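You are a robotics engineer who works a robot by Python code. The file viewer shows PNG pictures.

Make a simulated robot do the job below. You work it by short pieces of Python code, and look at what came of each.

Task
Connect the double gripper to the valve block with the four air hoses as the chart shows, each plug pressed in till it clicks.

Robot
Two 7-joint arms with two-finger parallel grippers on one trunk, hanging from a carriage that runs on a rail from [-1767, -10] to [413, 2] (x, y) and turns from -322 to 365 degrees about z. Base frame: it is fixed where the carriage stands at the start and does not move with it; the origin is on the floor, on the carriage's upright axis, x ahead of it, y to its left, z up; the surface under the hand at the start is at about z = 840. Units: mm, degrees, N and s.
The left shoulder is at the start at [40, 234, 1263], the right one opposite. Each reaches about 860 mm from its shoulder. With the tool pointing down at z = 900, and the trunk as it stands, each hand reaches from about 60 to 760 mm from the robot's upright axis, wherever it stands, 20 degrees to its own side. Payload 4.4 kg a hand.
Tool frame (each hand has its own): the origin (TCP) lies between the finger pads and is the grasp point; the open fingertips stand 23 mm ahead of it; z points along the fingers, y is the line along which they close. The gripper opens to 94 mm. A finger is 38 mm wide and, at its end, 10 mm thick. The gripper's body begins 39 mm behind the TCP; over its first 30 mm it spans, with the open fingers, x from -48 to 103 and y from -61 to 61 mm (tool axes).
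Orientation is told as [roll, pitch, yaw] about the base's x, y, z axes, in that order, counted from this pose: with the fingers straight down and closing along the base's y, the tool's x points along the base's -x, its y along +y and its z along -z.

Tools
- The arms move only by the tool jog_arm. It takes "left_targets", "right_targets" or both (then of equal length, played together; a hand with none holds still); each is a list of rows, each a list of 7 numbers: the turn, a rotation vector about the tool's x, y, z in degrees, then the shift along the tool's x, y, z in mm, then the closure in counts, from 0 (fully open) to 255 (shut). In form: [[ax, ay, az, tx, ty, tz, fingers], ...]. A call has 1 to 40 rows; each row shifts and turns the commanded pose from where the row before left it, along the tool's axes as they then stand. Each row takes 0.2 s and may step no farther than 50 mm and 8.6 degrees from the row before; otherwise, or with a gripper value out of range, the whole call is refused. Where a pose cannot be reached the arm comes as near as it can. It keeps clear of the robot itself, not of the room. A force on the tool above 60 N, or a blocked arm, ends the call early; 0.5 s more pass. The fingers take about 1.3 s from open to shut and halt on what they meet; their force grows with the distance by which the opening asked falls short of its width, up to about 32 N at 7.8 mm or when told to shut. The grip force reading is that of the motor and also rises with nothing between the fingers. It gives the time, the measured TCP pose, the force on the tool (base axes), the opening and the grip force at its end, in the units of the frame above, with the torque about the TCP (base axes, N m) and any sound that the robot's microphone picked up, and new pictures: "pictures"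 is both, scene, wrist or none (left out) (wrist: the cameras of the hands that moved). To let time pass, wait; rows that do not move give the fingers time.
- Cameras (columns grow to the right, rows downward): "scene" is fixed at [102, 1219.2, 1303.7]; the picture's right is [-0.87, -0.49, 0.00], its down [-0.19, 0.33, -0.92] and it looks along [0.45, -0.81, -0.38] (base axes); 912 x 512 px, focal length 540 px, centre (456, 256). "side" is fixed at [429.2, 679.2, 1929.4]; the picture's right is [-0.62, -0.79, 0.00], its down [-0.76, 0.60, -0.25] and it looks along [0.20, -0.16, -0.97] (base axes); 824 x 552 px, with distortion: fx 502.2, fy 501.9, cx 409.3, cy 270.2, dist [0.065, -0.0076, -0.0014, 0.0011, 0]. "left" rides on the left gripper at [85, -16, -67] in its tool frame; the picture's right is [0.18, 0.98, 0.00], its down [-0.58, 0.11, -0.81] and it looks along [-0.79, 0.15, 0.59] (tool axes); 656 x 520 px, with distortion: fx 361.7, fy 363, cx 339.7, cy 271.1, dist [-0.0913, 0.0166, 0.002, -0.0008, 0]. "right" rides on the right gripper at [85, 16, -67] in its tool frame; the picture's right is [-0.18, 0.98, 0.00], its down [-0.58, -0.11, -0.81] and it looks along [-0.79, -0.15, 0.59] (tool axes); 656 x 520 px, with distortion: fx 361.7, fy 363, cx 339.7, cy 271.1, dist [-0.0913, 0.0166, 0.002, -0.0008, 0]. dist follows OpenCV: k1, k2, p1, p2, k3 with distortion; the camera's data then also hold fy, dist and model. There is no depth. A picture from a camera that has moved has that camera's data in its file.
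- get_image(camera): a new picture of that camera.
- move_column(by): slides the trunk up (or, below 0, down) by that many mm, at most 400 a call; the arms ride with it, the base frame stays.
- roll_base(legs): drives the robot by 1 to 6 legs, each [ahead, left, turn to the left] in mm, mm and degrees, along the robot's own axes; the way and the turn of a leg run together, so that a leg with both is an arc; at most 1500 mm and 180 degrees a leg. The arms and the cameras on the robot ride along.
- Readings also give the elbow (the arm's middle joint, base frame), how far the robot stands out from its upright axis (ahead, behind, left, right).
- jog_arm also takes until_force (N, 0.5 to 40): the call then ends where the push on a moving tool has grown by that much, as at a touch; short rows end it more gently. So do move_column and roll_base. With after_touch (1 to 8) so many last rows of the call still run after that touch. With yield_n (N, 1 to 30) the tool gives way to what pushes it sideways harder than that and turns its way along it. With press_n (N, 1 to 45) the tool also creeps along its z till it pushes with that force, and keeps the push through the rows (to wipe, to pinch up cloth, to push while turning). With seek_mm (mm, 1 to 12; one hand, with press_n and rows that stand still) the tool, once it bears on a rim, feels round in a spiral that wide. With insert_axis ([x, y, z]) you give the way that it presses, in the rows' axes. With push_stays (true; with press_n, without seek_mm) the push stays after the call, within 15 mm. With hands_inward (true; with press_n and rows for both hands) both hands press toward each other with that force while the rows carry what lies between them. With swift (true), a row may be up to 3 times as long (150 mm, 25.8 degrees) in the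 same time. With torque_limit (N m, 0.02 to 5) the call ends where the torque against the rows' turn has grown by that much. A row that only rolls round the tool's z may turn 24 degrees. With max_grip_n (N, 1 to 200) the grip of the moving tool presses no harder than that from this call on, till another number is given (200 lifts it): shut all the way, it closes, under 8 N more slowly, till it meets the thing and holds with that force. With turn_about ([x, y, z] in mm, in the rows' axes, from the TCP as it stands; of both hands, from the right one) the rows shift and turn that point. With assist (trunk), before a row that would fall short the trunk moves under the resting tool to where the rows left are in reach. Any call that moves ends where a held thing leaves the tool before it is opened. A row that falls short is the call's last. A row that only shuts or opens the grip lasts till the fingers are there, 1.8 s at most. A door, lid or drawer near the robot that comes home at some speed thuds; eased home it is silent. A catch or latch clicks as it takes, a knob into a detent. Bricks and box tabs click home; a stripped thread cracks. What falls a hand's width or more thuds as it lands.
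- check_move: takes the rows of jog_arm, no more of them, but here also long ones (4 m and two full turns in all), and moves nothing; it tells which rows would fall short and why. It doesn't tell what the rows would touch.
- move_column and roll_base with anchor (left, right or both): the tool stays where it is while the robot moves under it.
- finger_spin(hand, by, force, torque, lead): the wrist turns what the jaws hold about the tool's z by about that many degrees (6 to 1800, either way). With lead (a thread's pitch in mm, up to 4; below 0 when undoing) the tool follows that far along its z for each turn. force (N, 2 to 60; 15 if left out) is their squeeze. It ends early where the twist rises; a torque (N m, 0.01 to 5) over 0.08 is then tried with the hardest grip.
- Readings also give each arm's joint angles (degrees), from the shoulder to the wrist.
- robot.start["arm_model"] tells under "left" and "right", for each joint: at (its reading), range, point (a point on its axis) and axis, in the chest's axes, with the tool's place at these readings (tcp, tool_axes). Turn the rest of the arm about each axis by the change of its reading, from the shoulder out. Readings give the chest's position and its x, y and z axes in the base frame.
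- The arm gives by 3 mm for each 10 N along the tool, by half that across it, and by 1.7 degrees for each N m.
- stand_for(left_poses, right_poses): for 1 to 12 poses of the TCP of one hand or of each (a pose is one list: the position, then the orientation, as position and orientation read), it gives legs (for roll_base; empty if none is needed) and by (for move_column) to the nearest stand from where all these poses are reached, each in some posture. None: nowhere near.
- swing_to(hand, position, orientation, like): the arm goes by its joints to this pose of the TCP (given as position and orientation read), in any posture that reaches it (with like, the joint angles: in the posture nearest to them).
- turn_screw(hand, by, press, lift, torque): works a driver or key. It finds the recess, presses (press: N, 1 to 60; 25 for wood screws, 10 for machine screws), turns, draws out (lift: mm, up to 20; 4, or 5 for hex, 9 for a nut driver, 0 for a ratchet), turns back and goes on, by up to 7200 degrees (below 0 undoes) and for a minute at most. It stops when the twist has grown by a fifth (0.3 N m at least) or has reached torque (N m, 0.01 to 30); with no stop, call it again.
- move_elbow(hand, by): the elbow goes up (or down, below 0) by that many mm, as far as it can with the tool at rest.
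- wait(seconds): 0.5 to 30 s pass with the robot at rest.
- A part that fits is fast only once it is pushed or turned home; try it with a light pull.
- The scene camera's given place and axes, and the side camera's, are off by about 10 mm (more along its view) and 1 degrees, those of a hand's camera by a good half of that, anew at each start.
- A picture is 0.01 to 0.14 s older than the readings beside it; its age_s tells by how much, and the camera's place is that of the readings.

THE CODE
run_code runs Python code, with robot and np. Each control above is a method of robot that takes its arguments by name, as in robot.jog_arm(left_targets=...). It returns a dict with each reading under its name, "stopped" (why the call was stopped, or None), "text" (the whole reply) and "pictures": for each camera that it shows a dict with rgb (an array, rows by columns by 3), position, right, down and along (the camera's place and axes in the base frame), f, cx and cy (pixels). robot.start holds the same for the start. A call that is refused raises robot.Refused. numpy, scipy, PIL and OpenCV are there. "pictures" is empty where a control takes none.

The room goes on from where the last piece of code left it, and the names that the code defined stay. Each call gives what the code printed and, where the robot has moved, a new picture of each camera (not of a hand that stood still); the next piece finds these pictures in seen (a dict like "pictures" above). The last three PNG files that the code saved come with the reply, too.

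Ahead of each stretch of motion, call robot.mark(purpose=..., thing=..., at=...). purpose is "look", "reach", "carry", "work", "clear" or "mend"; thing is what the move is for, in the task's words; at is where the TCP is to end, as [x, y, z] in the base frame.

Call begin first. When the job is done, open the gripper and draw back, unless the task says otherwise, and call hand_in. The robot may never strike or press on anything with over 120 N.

Request:
begin()

```text
The code runs in /workdir/runs/start0.
t: 0.0
left_position: [369.4, 494.9, 1195.2]
left_orientation: [0.0, -0.1, 0.0]
left_wrist_force: [0.0, -0.5, -0.6]
left_moment: [-0.01, 0.01, 0.01]
left_width: 93.9
left_gripper_force: 0.0
left_joint angles: [8.3, 100.8, -0.6, 115.0, 103.0, -92.4, 24.5]
left_elbow: [60.1, 600.3, 1337.5]
right_position: [591.1, 74.5, 1173.6]
right_orientation: [0.1, 0.0, -0.2]
right_wrist_force: [-0.7, 0.1, -0.5]
right_moment: [0.02, 0.04, -0.02]
right_width: 94.2
right_gripper_force: 0.1
right_joint angles: [94.0, -1.2, -83.3, 60.8, -89.7, 97.7, -117.7]
right_elbow: [414.7, -195.7, 1293.2]
trunk travel left (down, up): [-400.0, 370.0]
robot x, y, heading: [-1.1, -1.2, 0.0]
stands out: [643.0, 94.0, 676.0, 293.0]
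chest position: [-0.1, 0.4, 1262.8]
chest axes: [[1.0, 0.0, 0.0], [0.0, 1.0, 0.0], [0.0, 0.0, 1.0]]
at 0 s; pictures: scene, right, left, side
```

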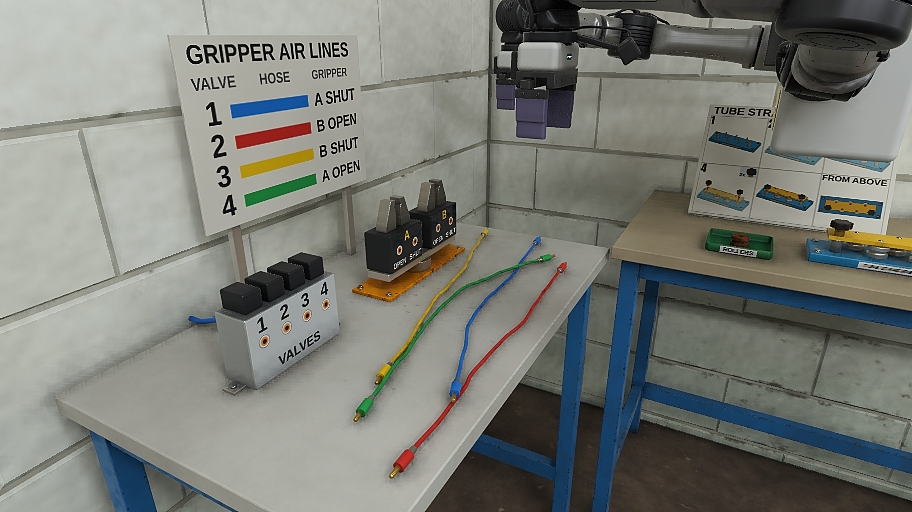

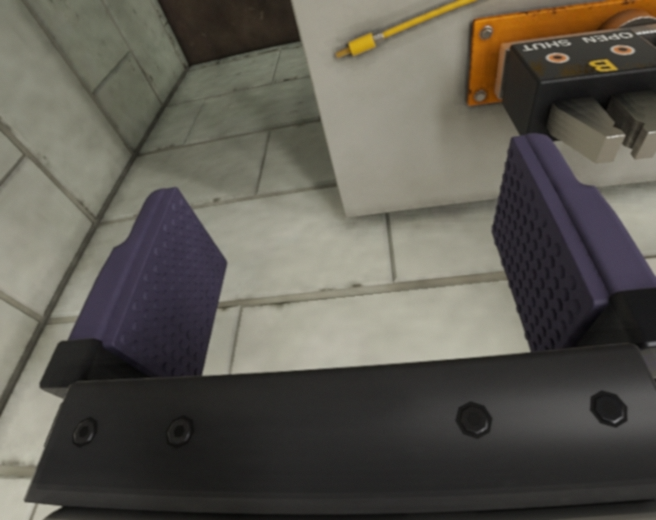

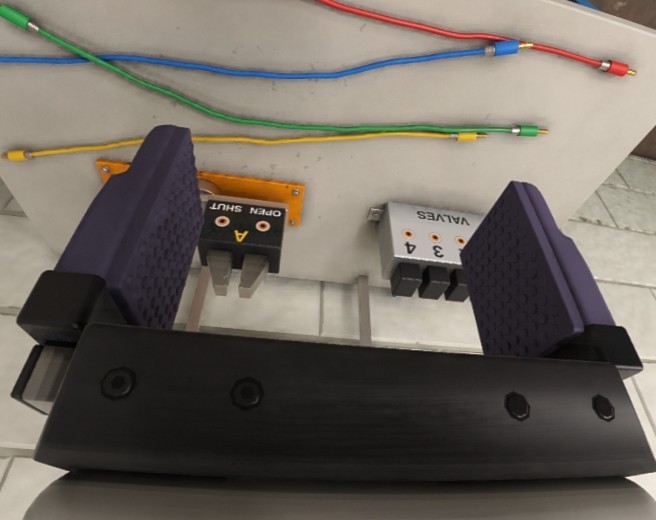

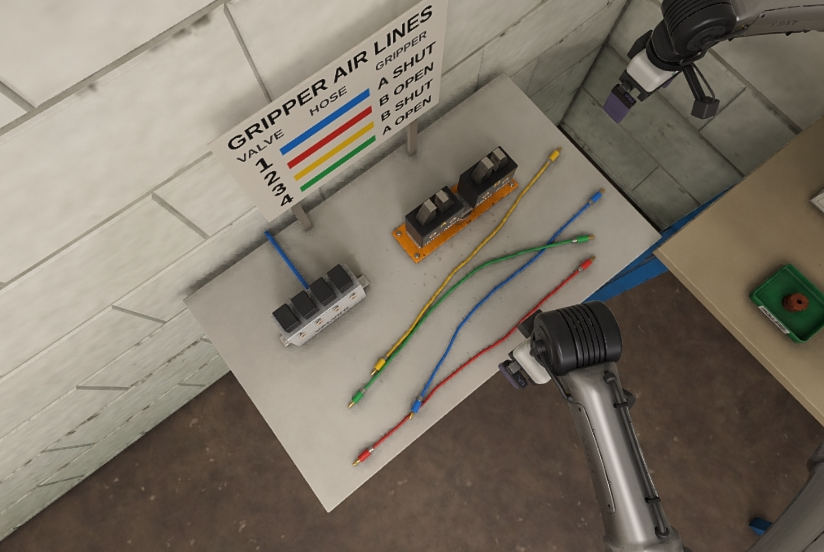

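```python
import numpy as np, cv2, pickle
from PIL import Image
S=robot.start
print(S.keys())
for k,v in S.items():
    if k not in('pictures','text'): print(k,v)
for k,p in S['pictures'].items():
    print(k,{a:(b if a!='rgb' else b.shape) for a,b in p.items()})
def crop(p,x0,y0,x1,y1,s,name):
    im=Image.fromarray(p['rgb'][y0:y1,x0:x1]).resize(((x1-x0)*s,(y1-y0)*s),Image.BICUBIC); im.save(name)
P=S['pictures']
crop(P['scene'],200,230,380,410,6,'a.png')
crop(P['scene'],340,160,500,320,6,'b.png')
crop(P['side'],250,120,620,490,3,'c.png')
```

```text
dict_keys(['stopped', 'text', 't', 'left_position', 'left_orientation', 'left_wrist_force', 'left_moment', 'left_width', 'left_gripper_force', 'left_joint angles', 'left_elbow', 'right_position', 'right_orientation', 'right_wrist_force', 'right_moment', 'right_width', 'right_gripper_force', 'right_joint angles', 'right_elbow', 'trunk travel left (down, up)', 'robot x, y, heading', 'stands out', 'chest position', 'chest axes', 'pictures', 'arm_model'])
stopped None
t 0.0
left_position [369.4, 494.9, 1195.2]
left_orientation [0.0, -0.1, 0.0]
left_wrist_force [0.0, -0.5, -0.6]
left_moment [-0.01, 0.01, 0.01]
left_width 93.9
left_gripper_force 0.0
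left_joint angles [8.3, 100.8, -0.6, 115.0, 103.0, -92.4, 24.5]
left_elbow [60.1, 600.3, 1337.5]
right_position [591.1, 74.5, 1173.6]
right_orientation [0.1, 0.0, -0.2]
right_wrist_force [-0.7, 0.1, -0.5]
right_moment [0.02, 0.04, -0.02]
right_width 94.2
right_gripper_force 0.1
right_joint angles [94.0, -1.2, -83.3, 60.8, -89.7, 97.7, -117.7]
right_elbow [414.7, -195.7, 1293.2]
trunk travel left (down, up) [-400.0, 370.0]
robot x, y, heading [-1.1, -1.2, 0.0]
stands out [643.0, 94.0, 676.0, 293.0]
chest position [-0.1, 0.4, 1262.8]
chest axes [[1.0, 0.0, 0.0], [0.0, 1.0, 0.0], [0.0, 0.0, 1.0]]
arm_model {'left': {'at': [8.29, 100.82, -0.63, 115.03, 103.01, -92.41, 24.46], 'range': [[-66.0, 170.0], [-23.0, 147.0], [-147.0, 147.0], [2.0, 144.0], [-164.0, 164.0], [-115.0, 115.0], [-172.0, 172.0]], 'point': [[40.0, 161.4, 0.0], [40.0, 234.3, 0.0], [37.0, 344.7, 20.9], [60.9, 602.3, 73.8], [167.9, 587.0, 85.2], [369.2, 495.5, 94.6], [369.2, 495.5, 39.6]], 'axis': [[0.0, -1.0, 0.0], [0.9896, 0.0, 0.1441], [0.0271, -0.9822, -0.1858], [0.1306, 0.1878, -0.9735], [-0.9095, 0.4137, -0.0422], [-0.414, -0.9103, 0.0001], [-0.0001, 0.0002, 1.0]], 'slides': [False, False, False, False, False, False, False], 'tcp': [369.2, 495.4, -67.4], 'tool_axes': [[-1.0, -0.0001, -0.0001], [-0.0001, 1.0, -0.0002], [0.0001, -0.0002, -1.0]]}, 'right': {'at': [93.95, -1.16, -83.32, 60.8, -89.74, 97.68, -117.73], 'range': [[-66.0, 170.0], [-23.0, 147.0], [-147.0, 147.0], [2.0, 144.0], [-164.0, 164.0], [-115.0, 115.0], [-172.0, 172.0]], 'point': [[40.0, -161.4, 0.0], [40.0, -234.4, 0.0], [152.1, -232.1, 7.8], [412.7, -195.7, 29.4], [488.4, -119.0, 43.5], [590.7, 75.1, 73.1], [590.7, 75.1, 18.1]], 'axis': [[0.0, -1.0, 0.0], [0.069, 0.0, -0.9976], [0.9974, 0.0203, 0.069], [-0.0662, -0.1162, 0.991], [0.462,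 0.8768, 0.1337], [-0.8847, 0.4661, 0.0002], [-0.0002, 0.0001, -1.0]], 'slides': [False, False, False, False, False, False, False], 'tcp': [590.7, 75.1, -88.9], 'tool_axes': [[-1.0, 0.001, 0.0002], [0.001, 1.0, 0.0001], [-0.0002, 0.0001, -1.0]]}}
scene {'position': array([ 102. , 1219.2, 1303.7]), 'right': array([-0.8743, -0.4855,  0.    ]), 'down': array([-0.1856,  0.3343, -0.924 ]), 'along': array([ 0.4486, -0.8078, -0.3824]), 'f': 540.0, 'cx': 456.0, 'cy': 256.0, 'age_s': 0.102, 'rgb': (512, 912, 3)}
right {'position': array([ 506.3,   90.3, 1240.5]), 'right': array([0.1864, 0.9824, 0.0013]), 'down': array([ 0.5808, -0.1113,  0.8064]), 'along': array([ 0.7924, -0.1496, -0.5915]), 'f': 361.7, 'cx': 339.7, 'cy': 271.1, 'fy': 363.0, 'dist': array([-0.0913,  0.0166,  0.002 , -0.0008,  0.    ]), 'model': 'radial', 'age_s': 0.088, 'rgb': (520, 656, 3)}
left {'position': array([ 284.5,  479.7, 1263.6]), 'right': array([-1.835e-01,  9.830e-01, -4.000e-04]), 'down': array([0.5813, 0.1088, 0.8063]), 'along': array([ 0.7928,  0.1477, -0.5915]), 'f': 361.7, 'cx': 339.7, 'cy': 271.1, 'fy': 363.0, 'dist': array([-0.0913,  0.0166,  0.002 , -0.0008,  0.    ]), 'model': 'radial', 'age_s': 0.097, 'rgb': (520, 656, 3)}
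side {'position': array([ 429.2,  679.2, 1929.4]), 'right': array([-0.6188, -0.7855,  0.    ]), 'down': array([-0.7603,  0.5989, -0.2516]), 'along': array([ 0.1976, -0.1557, -0.9678]), 'f': 502.2, 'cx': 409.3, 'cy': 270.2, 'fy': 501.9, 'dist': array([ 0.065 , -0.0076, -0.0014,  0.0011,  0.    ]), 'model': 'radial', 'age_s': 0.102, 'rgb': (552, 824, 3)}
at 0 s; pictures: a.png, b.png, c.png
```

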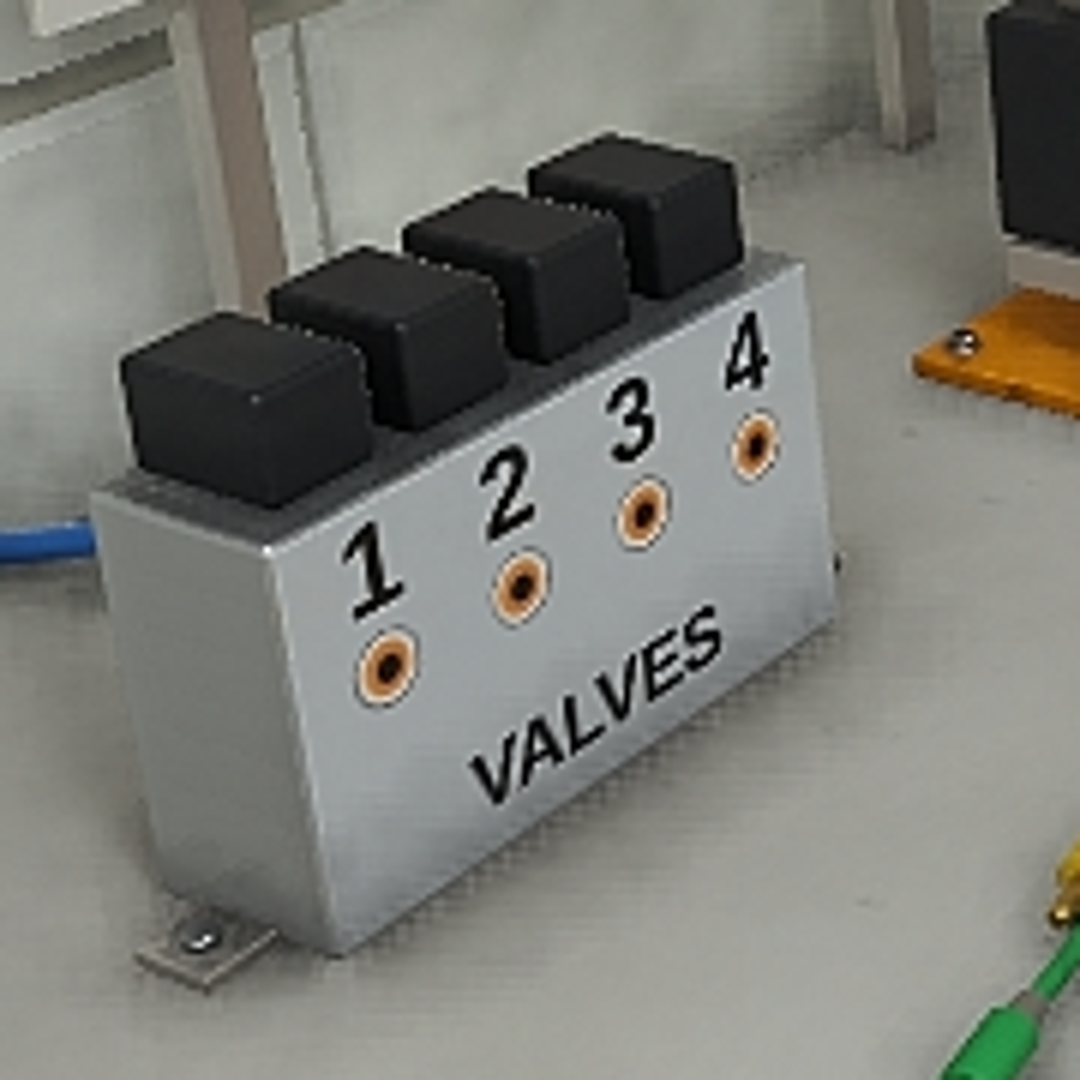

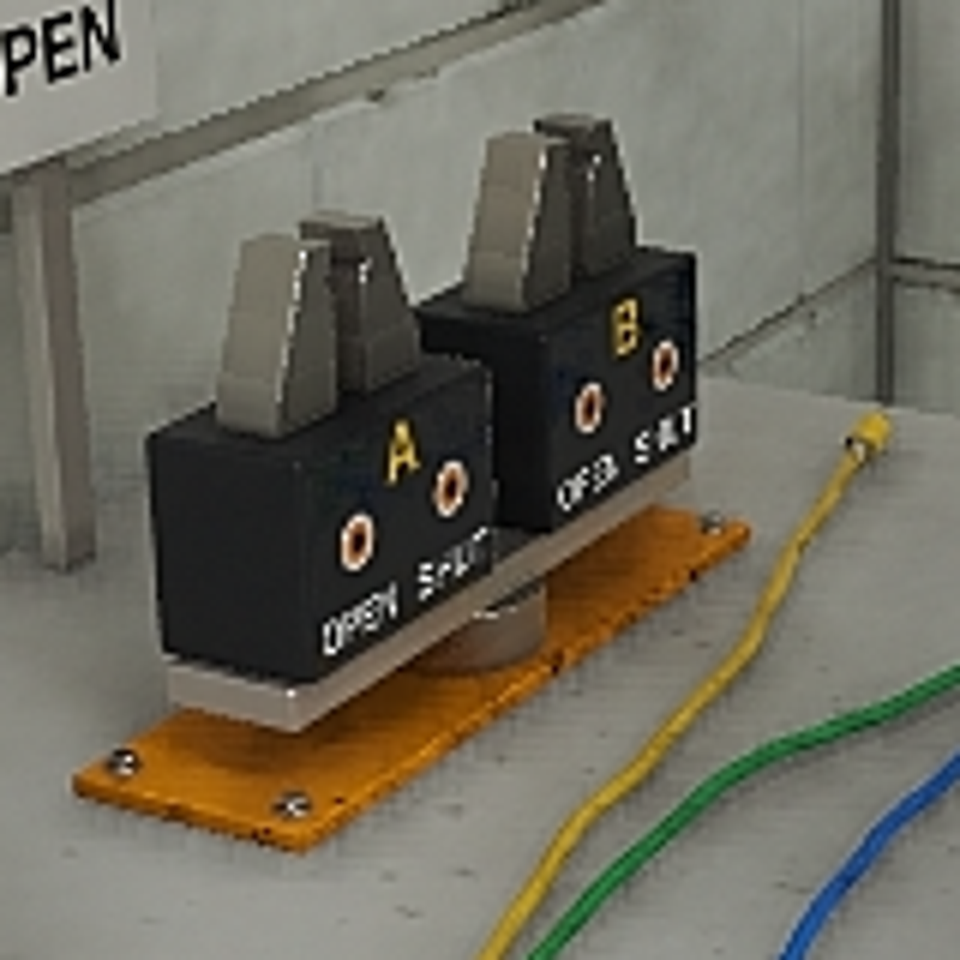

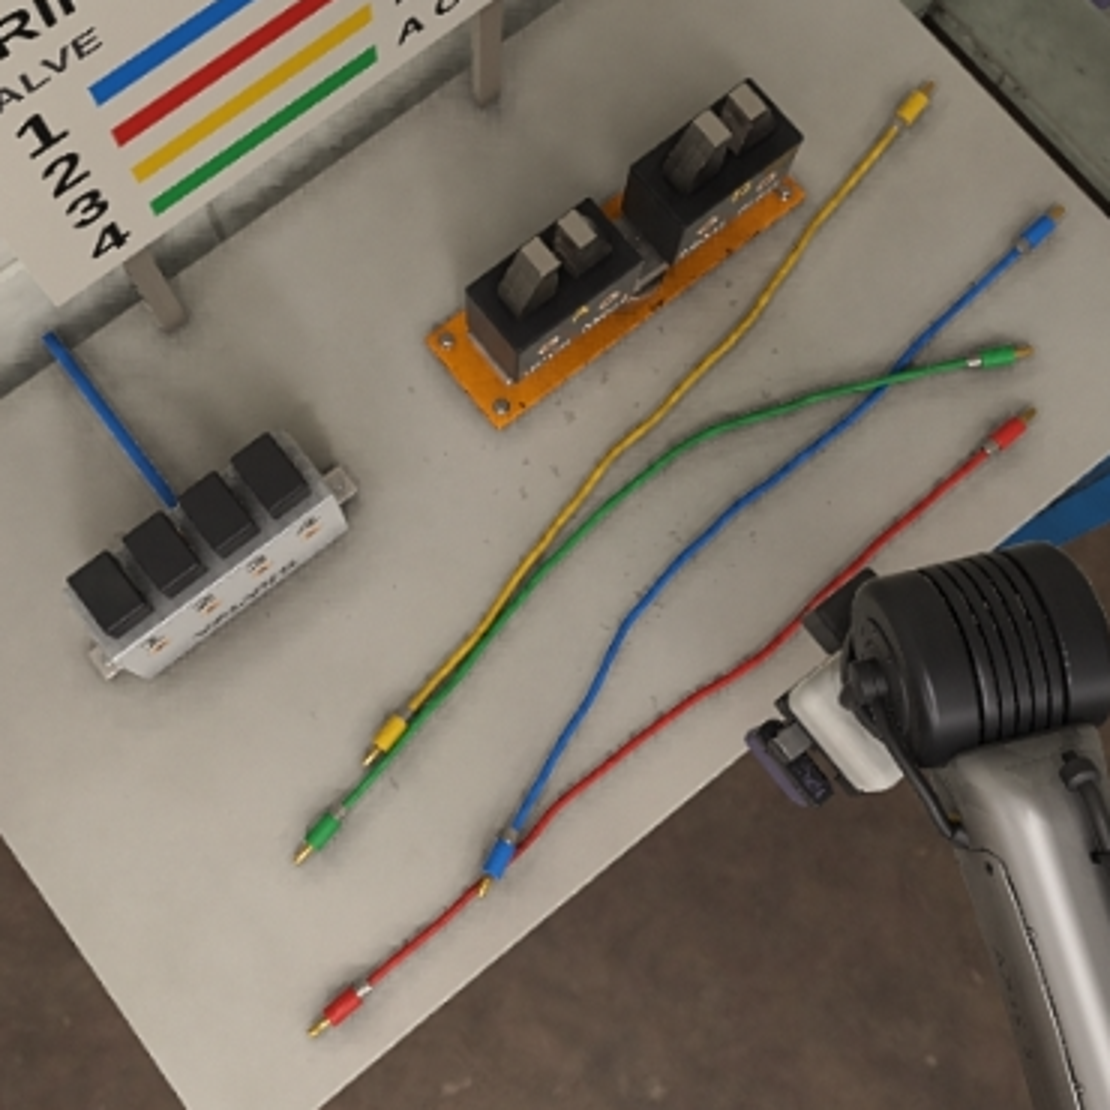

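```python
def grab(cam,n=4):
    ps=[]
    for i in range(n):
        r=robot.get_image(camera=cam)
        ps.append(r['pictures'][cam])
    p=dict(ps[-1]); p['rgb']=np.clip(np.mean([q['rgb'].astype(float) for q in ps],0)+.5,0,255).astype(np.uint8)
    return p
P0={c:grab(c,4) for c in ['scene','side','left','right']}
crop(P0['left'],360,0,656,310,4,'a.png')
crop(P0['left'],0,0,330,310,4,'b.png')
crop(P0['right'],320,0,656,180,4,'c.png')
```

```text
at 0 s; pictures: a.png, b.png, c.png
```

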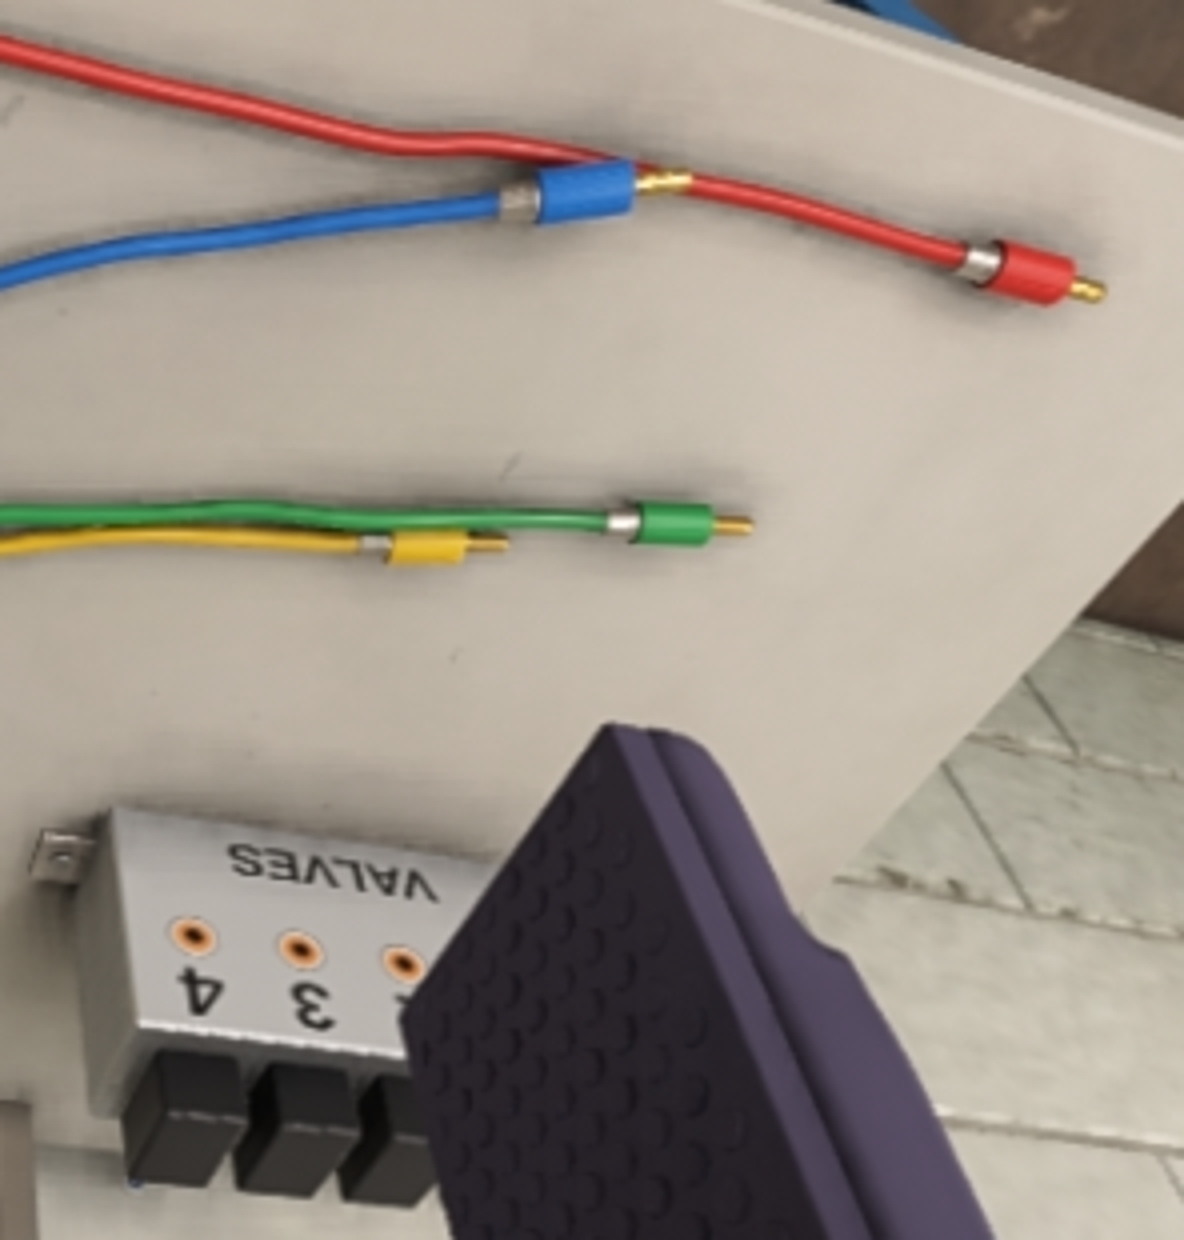

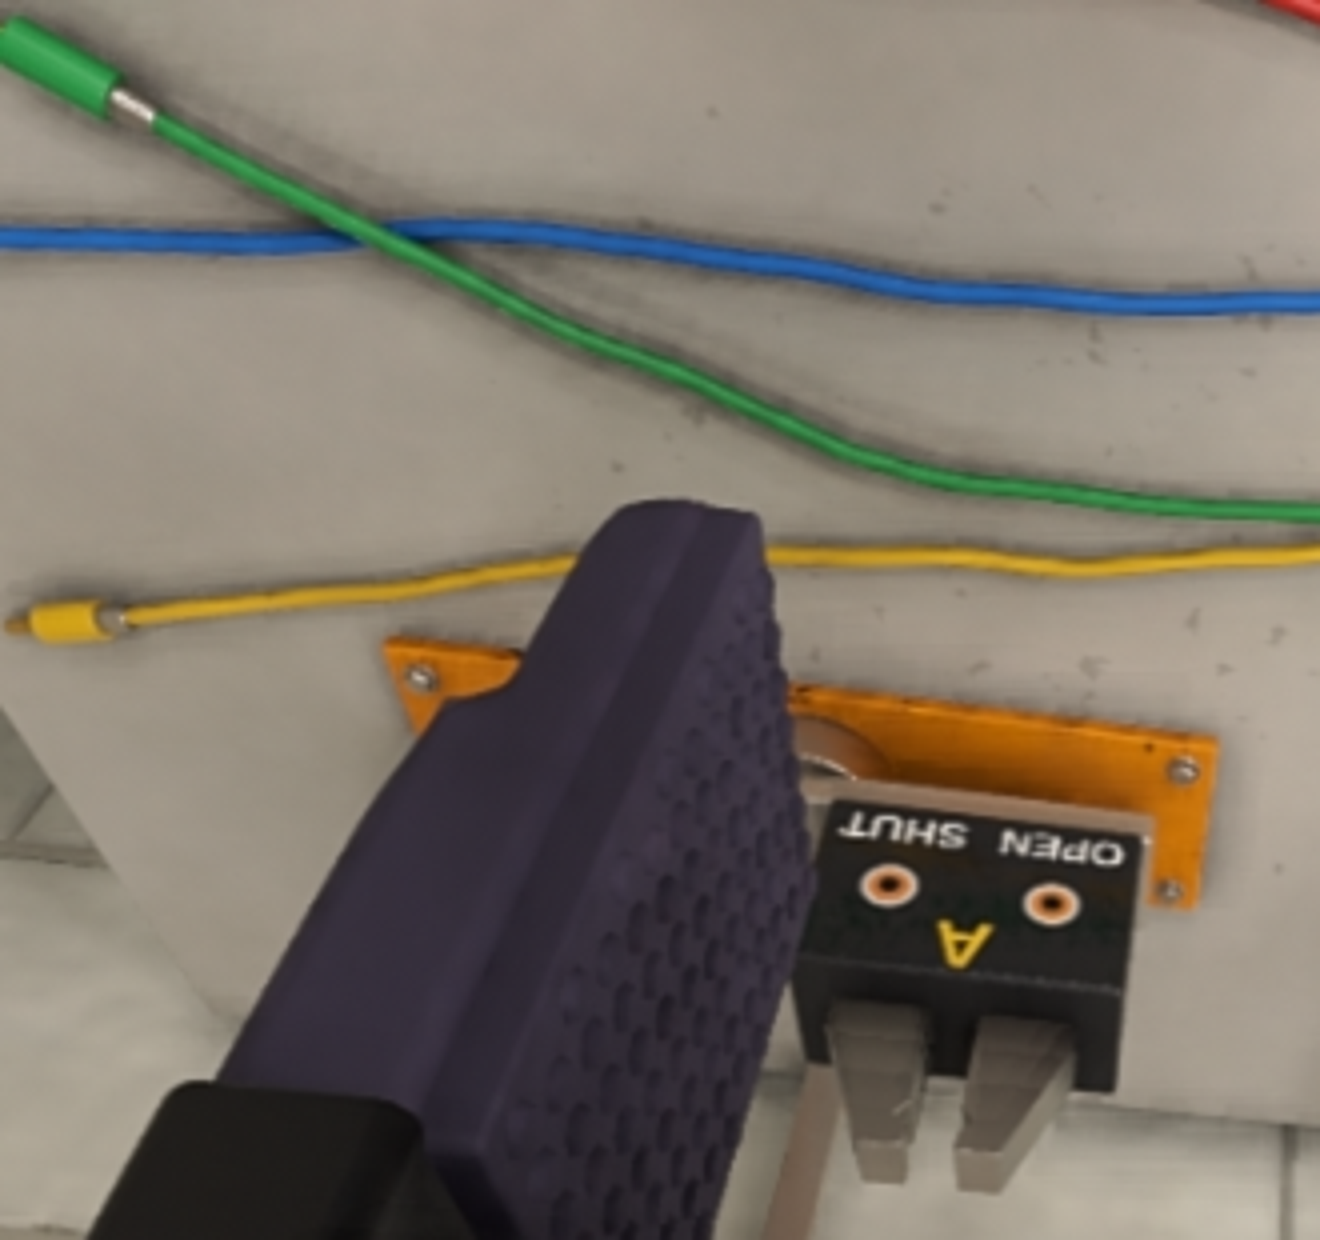

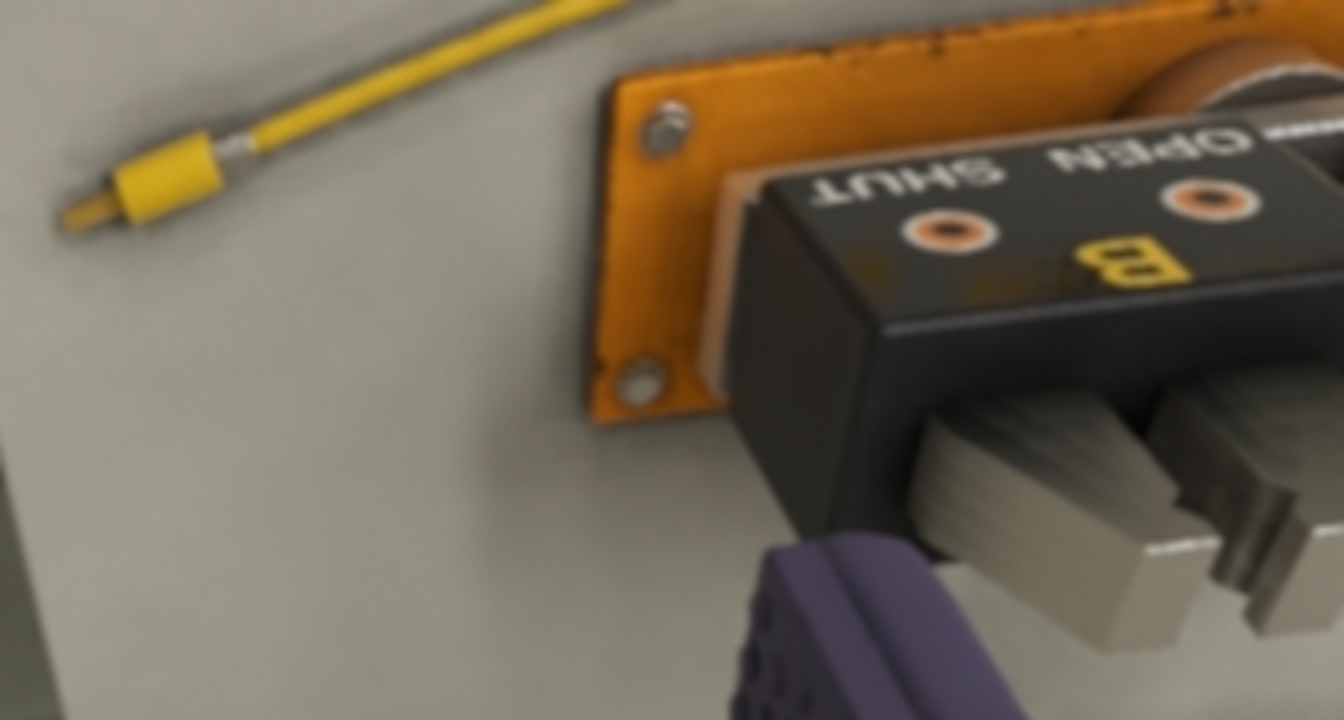

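```python
from PIL import ImageDraw
def tiles(items,name,half=24,s=8,cols=4):
    W=2*half*s
    rows=(len(items)+cols-1)//cols
    out=Image.new('RGB',(W*cols,W*rows))
    for i,(p,u,v,lab) in enumerate(items):
        im=Image.fromarray(p['rgb']).crop((u-half,v-half,u+half,v+half)).resize((W,W),Image.BICUBIC)
        d=ImageDraw.Draw(im)
        for k in range(u-half,u+half):
            if k%10==0: d.line([((k-u+half)*s,0),((k-u+half)*s,8)],fill='white'); d.text(((k-u+half)*s+2,8),str(k),fill='white')
        for k in range(v-half,v+half):
            if k%10==0: d.line([(0,(k-v+half)*s),(8,(k-v+half)*s)],fill='white'); d.text((10,(k-v+half)*s-4),str(k),fill='white')
        d.text((W-120,W-14),f'{lab} o={u-half},{v-half}',fill='black')
        out.paste(im,((i%cols)*W,(i//cols)*W))
    out.save(name)
sc,sd=P0['scene'],P0['side']
tiles([(sc,402,464,'rL'),(sc,364,408,'gL'),(sc,383,372,'yL'),(sc,455,390,'bL'),(sc,562,268,'rR'),(sc,546,258,'gR'),(sc,484,233,'yR'),(sc,537,241,'bR')],'a.png',half=20,s=9)
tiles([(sd,363,456,'rL'),(sd,356,398,'gL'),(sd,379,365,'yL'),(sd,416,406,'bL'),(sd,587,263,'rR'),(sd,583,238,'gR'),(sd,554,155,'yR'),(sd,596,197,'bR')],'b.png',half=20,s=9)
crop(sd,270,250,380,355,10,'c.png')
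```

```text
at 0 s; pictures: a.png, b.png, c.png
```

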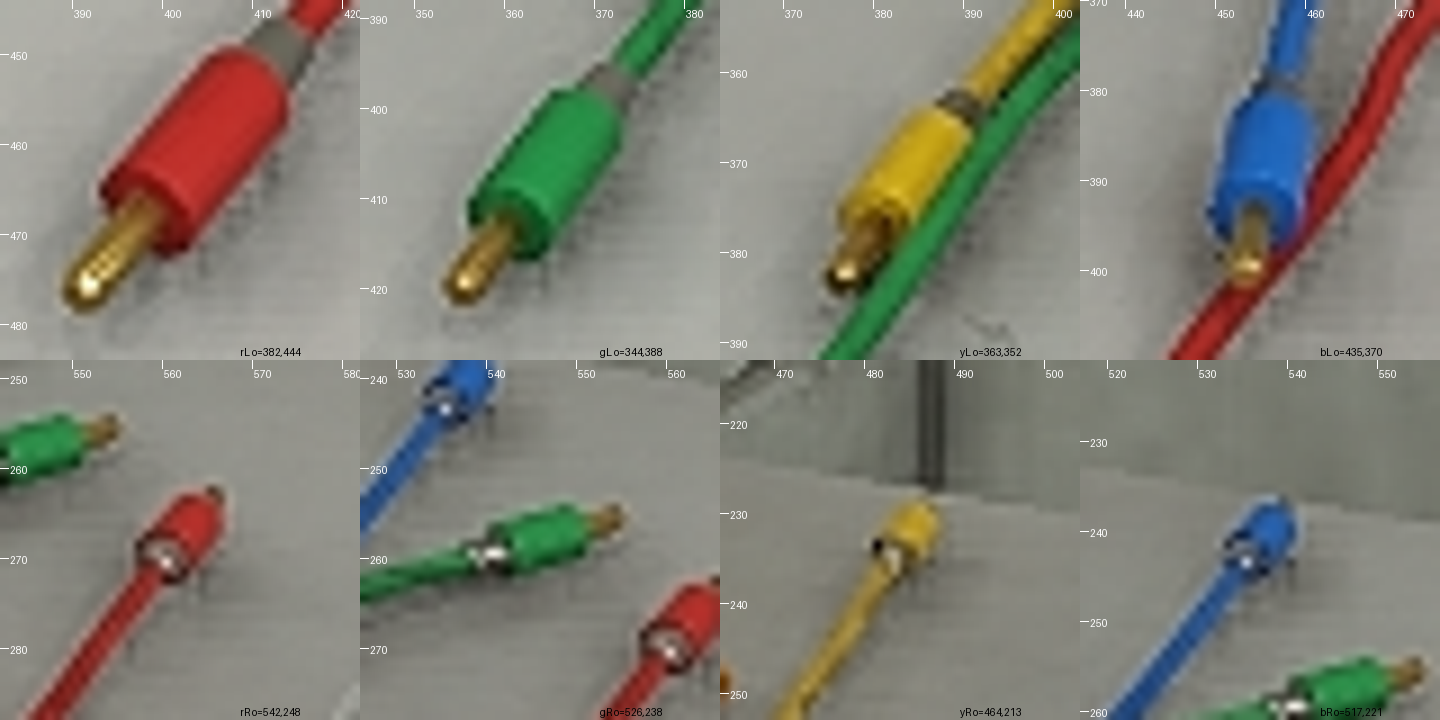

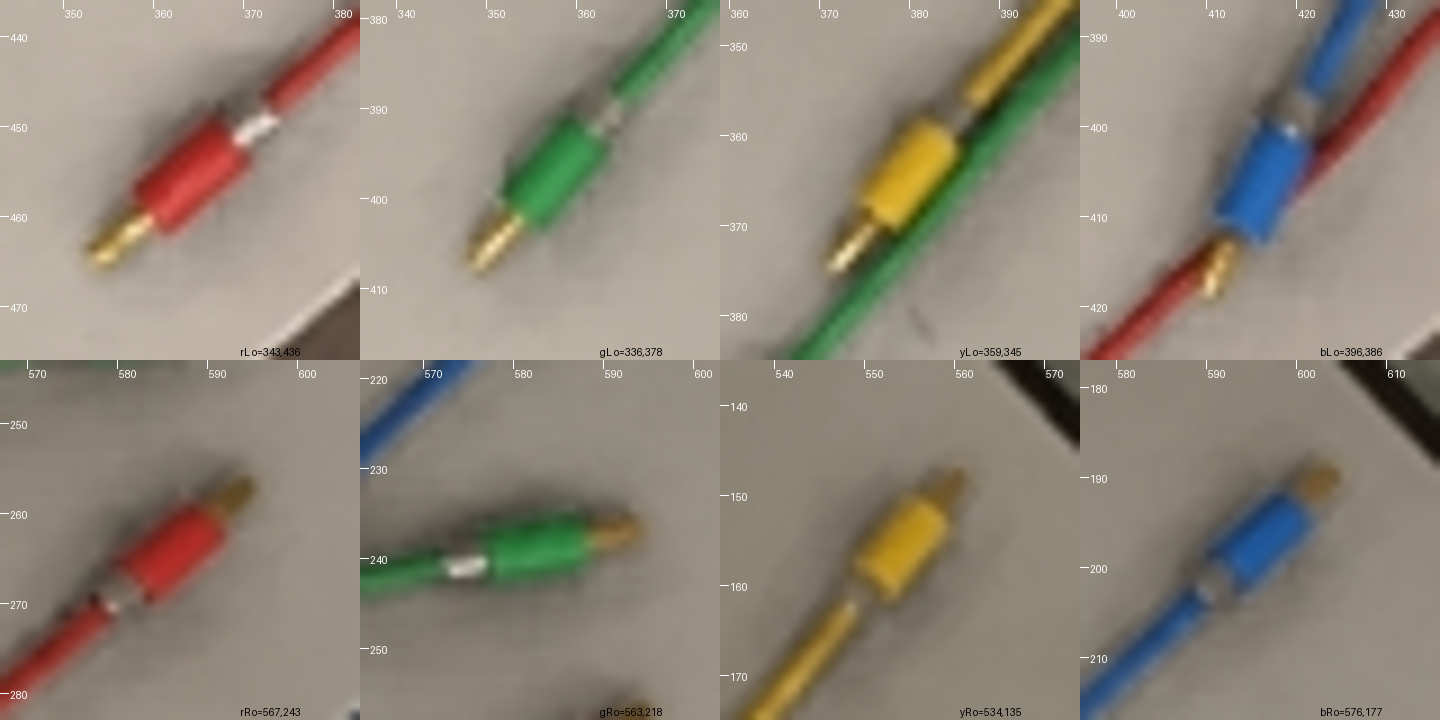

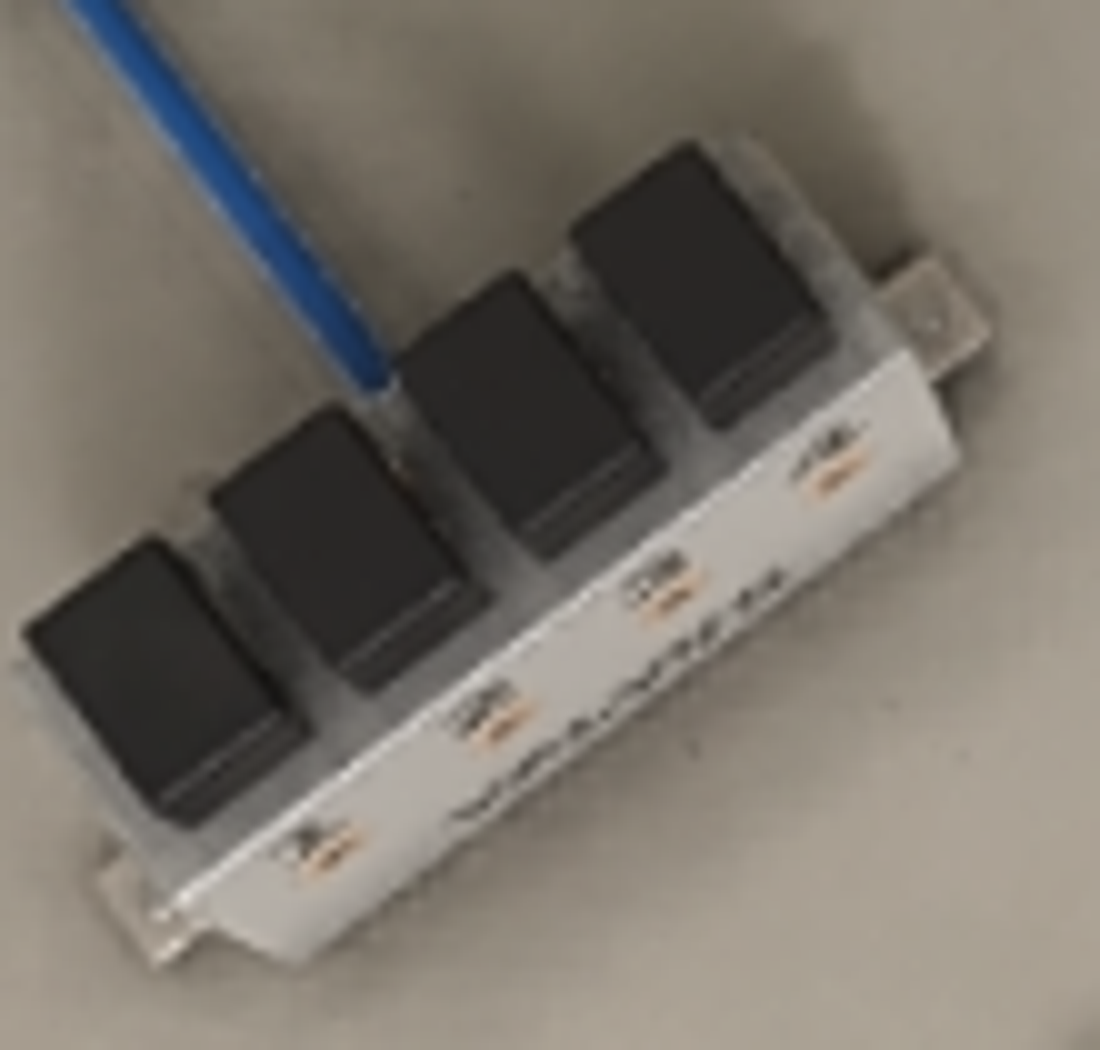

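```python
from scipy.spatial.transform import Rotation as Rot
from scipy.optimize import least_squares
np.set_printoptions(precision=2,suppress=True,linewidth=170)
R0=np.diag([-1.,1,-1])
def Rof(o): return Rot.from_euler('xyz',o,degrees=True).as_matrix()@R0
def oof(R): return Rot.from_matrix(R@R0.T).as_euler('xyz',degrees=True)
def camR(p):
    M=np.array([p['right'],p['down'],p['along']]).T
    U,_,Vt=np.linalg.svd(M); return U@Vt
CAL={c:np.zeros(6) for c in ['scene','side','left','right']}
def campose(p,d):
    R=camR(p); return np.array(p['position'])+R@d[:3], R@Rot.from_rotvec(np.radians(d[3:])).as_matrix()
def proj(p,X,d):
    c,R=campose(p,d); Y=(np.atleast_2d(X)-c)@R
    x=Y[:,0]/Y[:,2]; y=Y[:,1]/Y[:,2]
    if 'dist' in p:
        k1,k2,p1,p2,k3=p['dist']; r2=x*x+y*y; f=1+k1*r2+k2*r2*r2+k3*r2**3
        x,y=x*f+2*p1*x*y+p2*(r2+2*x*x), y*f+p1*(r2+2*y*y)+2*p2*x*y
    return np.squeeze(np.stack([p['f']*x+p['cx'],p.get('fy',p['f'])*y+p['cy']],1))
def ray(p,uv,d):
    c,R=campose(p,d)
    K=np.array([[p['f'],0,p['cx']],[0,p.get('fy',p['f']),p['cy']],[0,0,1.]])
    q=cv2.undistortPointsIter(np.array([[uv]],float),K,np.array(p.get('dist',np.zeros(5)),float),None,None,(3,50,1e-9))[0,0]
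    v=R@np.array([q[0],q[1],1]); return c,v/np.linalg.norm(v)
def onz(p,uv,z,d):
    c,v=ray(p,uv,d); return c+v*(z-c[2])/v[2]
def tri(rs):
    A=np.zeros((3,3));b=np.zeros(3)
    for c,v in rs:
        M=np.eye(3)-np.outer(v,v);A+=M;b+=M@c
    return np.linalg.solve(A,b)
OBS=[]  # (cam, pic, name, uv, sigma)
def add(cam,p,x0,y0,s,dct,sig=0.5):
    for n,(X,Y) in dct.items(): OBS.append((cam,p,n,np.array([x0+X/s,y0+Y/s]),sig))
add('scene',sc,200,230,6,dict(V1=(388,667),V2=(521,587),V3=(644,513),V4=(756,445),vTL=(268,549),vTR=(803,265),vBL=(337,955),vBR=(835,620)))
add('scene',sc,340,160,6,dict(AO=(357,542),AS=(451,488),BO=(589,407),BS=(665,364),bBL=(122,763),bFL=(294,804),bFR=(712,522)))
add('side',sd,250,120,3,dict(bBL=(447,342),bFL=(502,406),bFR=(785,194),AO=(548,346),AS=(608,302),BO=(708,225),BS=(767,181)),0.7)
add('side',sd,270,250,10,dict(V1=(333,855),V2=(506,727),V3=(674,601),V4=(838,478),vTR=(906,350),vBR=(958,458),vBL=(298,965),vTL=(165,912)))
L0,Rr0=P0['left'],P0['right']
add('left',L0,360,0,4,dict(V4=(194,935),V3=(300,949),V2=(404,963),vTR=(139,1024),vBR=(113,808),rL=(1031,273),gL=(674,524),yL=(428,547),bL=(586,191),rLt=(1100,292),gLt=(750,526),yLt=(506,544),bLt=(688,180)))
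add('left',L0,0,0,4,dict(AS=(889,885),AO=(1052,904),bFL=(1184,770),bBL=(1169,890),bFR=(421,678),gR=(58,66),yR=(70,621),yRt=(10,626)))
add('right',Rr0,320,0,4,dict(BS=(950,231),BO=(1211,199),bFR=(665,128),yR=(167,177),yRt=(65,218)))
def addt(cam,p,its,half,s,cols=4,sig=0.6):
    W=2*half*s
    for n,(u,v),(X,Y) in its:
        OBS.append((cam,p,n,np.array([u-half+(X%W)/s,v-half+(Y%W)/s]),sig))
addt('scene',sc,[('rL',(402,464),(196,150)),('gL',(364,408),(546,172)),('yL',(383,372),(905,175)),('bL',(455,390),(1261,170)),('rR',(562,268),(182,535)),('gR',(546,258),(540,540)),('yR',(484,233),(909,535)),('bR',(537,241),(1263,535)),
 ('rLt',(402,464),(85,291)),('gLt',(364,408),(463,287)),('yLt',(383,372),(845,277)),('bLt',(455,390),(1246,270)),('gRt',(546,258),(620,518)),('rRt',(562,268),(216,494))],20,9)
addt('side',sd,[('rL',(363,456),(192,177)),('gL',(356,398),(555,173)),('yL',(379,365),(909,173)),('bL',(416,406),(1263,182)),('rR',(587,263),(173,553)),('gR',(583,238),(539,547)),('yR',(554,155),(902,548)),('bR',(596,197),(1261,541)),
 ('rLt',(363,456),(92,260)),('gLt',(356,398),(474,266)),('yLt',(379,365),(833,269)),('bLt',(416,406),(1208,294)),('rRt',(587,263),(250,484)),('gRt',(583,238),(641,528)),('yRt',(554,155),(961,472)),('bRt',(596,197),(1335,469))],20,9)
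PRI={'scene':[7,7,12,.8,.8,.8],'side':[7,7,12,.8,.8,.8],'left':[3.5,3.5,5,.5,.5,.5],'right':[3.5,3.5,5,.5,.5,.5]}
EXTRA=[]
def BA(verbose=True):
    global PT
    names=sorted({o[2] for o in OBS}); names=[n for n in names if sum(o[2]==n for o in OBS)>1]
    cams=list(CAL); obs=[o for o in OBS if o[2] in names]
    X0=[tri([ray(o[1],o[3],CAL[o[0]]) for o in obs if o[2]==n]) for n in names]
    def unpack(x): return {c:x[6*i:6*i+6] for i,c in enumerate(cams)},{n:x[24+3*i:27+3*i] for i,n in enumerate(names)}
    def f(x):
        C,Q=unpack(x)
        r=[(proj(o[1],Q[o[2]],C[o[0]])-o[3])/o[4] for o in obs]
        r+=[C[c]/PRI[c] for c in cams]
        r+=[np.atleast_1d(e(C,Q)) for e in EXTRA]
        return np.concatenate(r)
    s=least_squares(f,np.concatenate([CAL[c] for c in cams]+X0),loss='soft_l1',f_scale=2,x_scale='jac')
    C,PT=unpack(s.x); CAL.update(C)
    cov=np.linalg.inv(s.jac.T@s.jac); sg=np.sqrt(np.diag(cov))
    if verbose:
        for i,c in enumerate(cams): print(c,C[c],'+-',sg[6*i:6*i+6])
        for i,n in enumerate(names): print(n,PT[n],'+-',sg[24+3*i:27+3*i],'maxres %.1f'%max(np.linalg.norm(proj(o[1],PT[n],C[o[0]])-o[3]) for o in obs if o[2]==n))
EXTRA.append(lambda C,Q:np.array([Q[n][2]-Q['V1'][2] for n in['V2','V3','V4']]+[Q[n][2]-Q['AO'][2] for n in['AS','BO','BS']]+[Q[n][2]-Q['bFL'][2] for n in['bFR','bBL']])/0.3)
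EXTRA.append(lambda C,Q:np.array([Q[n][2]-Q['rL'][2] for n in['gL','yL','yR','rR','bR']])/0.7)
BA()
```

```text
scene [-5.87 -0.98  1.78  0.21  0.2   0.12] +- [4.79 4.16 7.47 0.14 0.26 0.28]
side [ 1.55  4.38 -1.62 -0.4  -0.32 -0.32] +- [5.1  5.33 6.55 0.3  0.29 0.29]
left [-0.34  1.42 -0.3  -0.21  0.16 -0.03] +- [2.76 2.79 3.37 0.29 0.25 0.2 ]
right [-0.78 -1.55  0.08  0.14  0.11 -0.3 ] +- [3.25 3.02 3.86 0.43 0.43 0.35]
AO [656.11 444.41 929.11] +- [4.24 3.07 4.17] maxres 0.2
AS [656.12 390.23 929.11] +- [4.28 3.08 4.17] maxres 0.5
BO [656.93 299.89 929.12] +- [4.32 3.44 4.17] maxres 0.3
BS [657.09 245.7  929.13] +- [4.35 3.39 4.16] maxres 0.4
V1 [654.65 779.12 909.75] +- [4.42 4.43 4.36] maxres 0.1
V2 [654.58 736.84 909.72] +- [4.33 4.17 4.36] maxres 0.3
V3 [654.68 694.51 909.73] +- [4.28 3.93 4.36] maxres 0.2
V4 [654.77 652.68 909.77] +- [4.25 3.71 4.36] maxres 0.3
bBL [723.3  483.93 853.21] +- [4.78 3.35 4.71] maxres 0.4
bFL [657.34 483.28 853.24] +- [4.36 3.21 4.7 ] maxres 0.4
bFR [658.87 206.65 853.23] +- [4.6  3.69 4.69] maxres 0.8
bL [404.11 684.23 857.18] +- [3.68 3.64 4.56] maxres 0.4
bLt [393.9  708.64 859.24] +- [3.7  3.78 4.53] maxres 0.4
bR [516.76  78.61 852.71] +- [4.36 4.53 4.6 ] maxres 0.2
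gL [492.86 769.41 852.32] +- [3.94 4.23 4.57] maxres 0.3
gLt [487.83 795.34 851.67] +- [3.96 4.4  4.61] maxres 0.2
gR [462.03 168.95 851.86] +- [3.93 4.01 4.92] maxres 0.3
gRt [449.97 145.31 851.51] +- [4.06 4.32 5.01] maxres 0.1
rL [393.59 825.58 852.64] +- [3.92 4.56 4.55] maxres 0.3
rLt [393.09 851.45 851.71] +- [3.99 4.74 4.56] maxres 0.8
rR [413.63 203.15 852.61] +- [3.87 3.89 4.59] maxres 0.1
rRt [414.7  176.49 852.65] +- [3.94 4.15 4.97] maxres 0.2
vBL [654.78 805.16 846.25] +- [4.61 4.67 4.88] maxres 0.4
vBR [656.74 627.78 844.5 ] +- [4.39 3.66 4.83] maxres 0.4
vTL [654.74 806.03 954.21] +- [4.4  4.57 4.19] maxres 0.5
vTR [656.8  627.84 952.6 ] +- [4.2  3.55 4.15] maxres 0.7
yL [518.27 692.8  852.92] +- [3.91 3.78 4.58] maxres 0.4
yLt [511.8  718.46 852.09] +- [3.91 3.93 4.63] maxres 0.4
yR [651.4   84.23 852.57] +- [4.75 4.29 4.62] maxres 0.4
yRt [658.23  57.37 849.93] +- [4.9  4.53 4.96] maxres 0.3
at 0 s; pictures: none, as the robot has not moved
```

```python
crop(sc,480,0,680,150,6,'a.png')
crop(sd,590,0,750,140,7,'b.png')
# finger outline in tool frame from the left wrist camera
Rl=Rof(S['left_orientation']); pl=np.array(S['left_position'])
def toolplane(p,uv,R,pos,y,d):
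    c,v=ray(p,uv,d); c=R.T@(c-pos); v=R.T@v
    return c+v*(y-c[1])/v[1]
for uv in [(513,181),(460.5,255),(575,331),(484,356),(556,332),(466,300)]:
    print(uv,toolplane(L0,uv,Rl,pl,47,CAL['left']))
for uv in [(189,129),(198,175),(203,220),(119,285),(172,329)]:
    print(uv,toolplane(L0,uv,Rl,pl,-47,CAL['left']))
im=Image.fromarray(np.clip((L0['rgb']/255.)**0.6*255,0,255).astype(np.uint8)).crop((0,100,656,420)).resize((1968,960),Image.BICUBIC); im.save('c.png')
def T(*a): return tri([ray(p,uv,CAL[c]) for c,p,uv in a])
print('sol1 front-left top',T(('scene',sc,(200+255/6,230+400/6)),('side',sd,(270+160/10,250+808/10))))
print('sol1 back-left top',T(('scene',sc,(200+121/6,230+362/6)),('side',sd,(270+24/10,250+632/10))))
print('sol4 front-left top',T(('scene',sc,(200+654/6,230+200/6)),('side',sd,(270+697/10,250+407/10))))
print('Ajaw top FL',T(('scene',sc,(340+303/6,160+248/6)),('side',sd,(250+543/3,120+275/3))))
print('Abox top FL',T(('scene',sc,(340+298/6,160+463/6)),('side',sd,(250+512/3,120+350/3))))
for uv in [(184,298),(329,512),(663,236),(507,73)]: print('table',onz(sd,uv,845,CAL['side']))
print('sign',T(('scene',sc,(207,235)),('side',sd,(269,222))),T(('scene',sc,(167,35)),('side',sd,(208,144))))
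```

```text
(513, 181) [27.33 47.   11.89]
(460.5, 255) [-7.87 47.   11.88]
(575, 331) [ 26.96  47.   -36.22]
(484, 356) [ -8.49  47.   -26.87]
(556, 332) [ 21.78  47.   -33.86]
(466, 300) [-11.19  47.    -5.28]
(189, 129) [ 20.15 -47.    21.99]
(198, 175) [  1.48 -47.    24.21]
(203, 220) [-18.07 -47.    22.43]
(119, 285) [ 20.68 -47.   -31.84]
(172, 329) [-19.83 -47.   -20.92]
sol1 front-left top [665.95 793.23 982.29]
sol1 back-left top [709.14 794.23 982.02]
sol4 front-left top [665.83 668.11 983.77]
Ajaw top FL [ 674.71  439.22 1020.47]
Abox top FL [659.15 472.51 963.89]
table [895.39 941.97 845.  ]
table [353.52 941.59 845.  ]
table [358.97  23.6  845.  ]
table [888.7   25.08 845.  ]
sign [ 854.48  696.38 1005.38] [ 859.93  694.72 1303.18]
at 0 s; pictures: a.png, b.png, c.png
```

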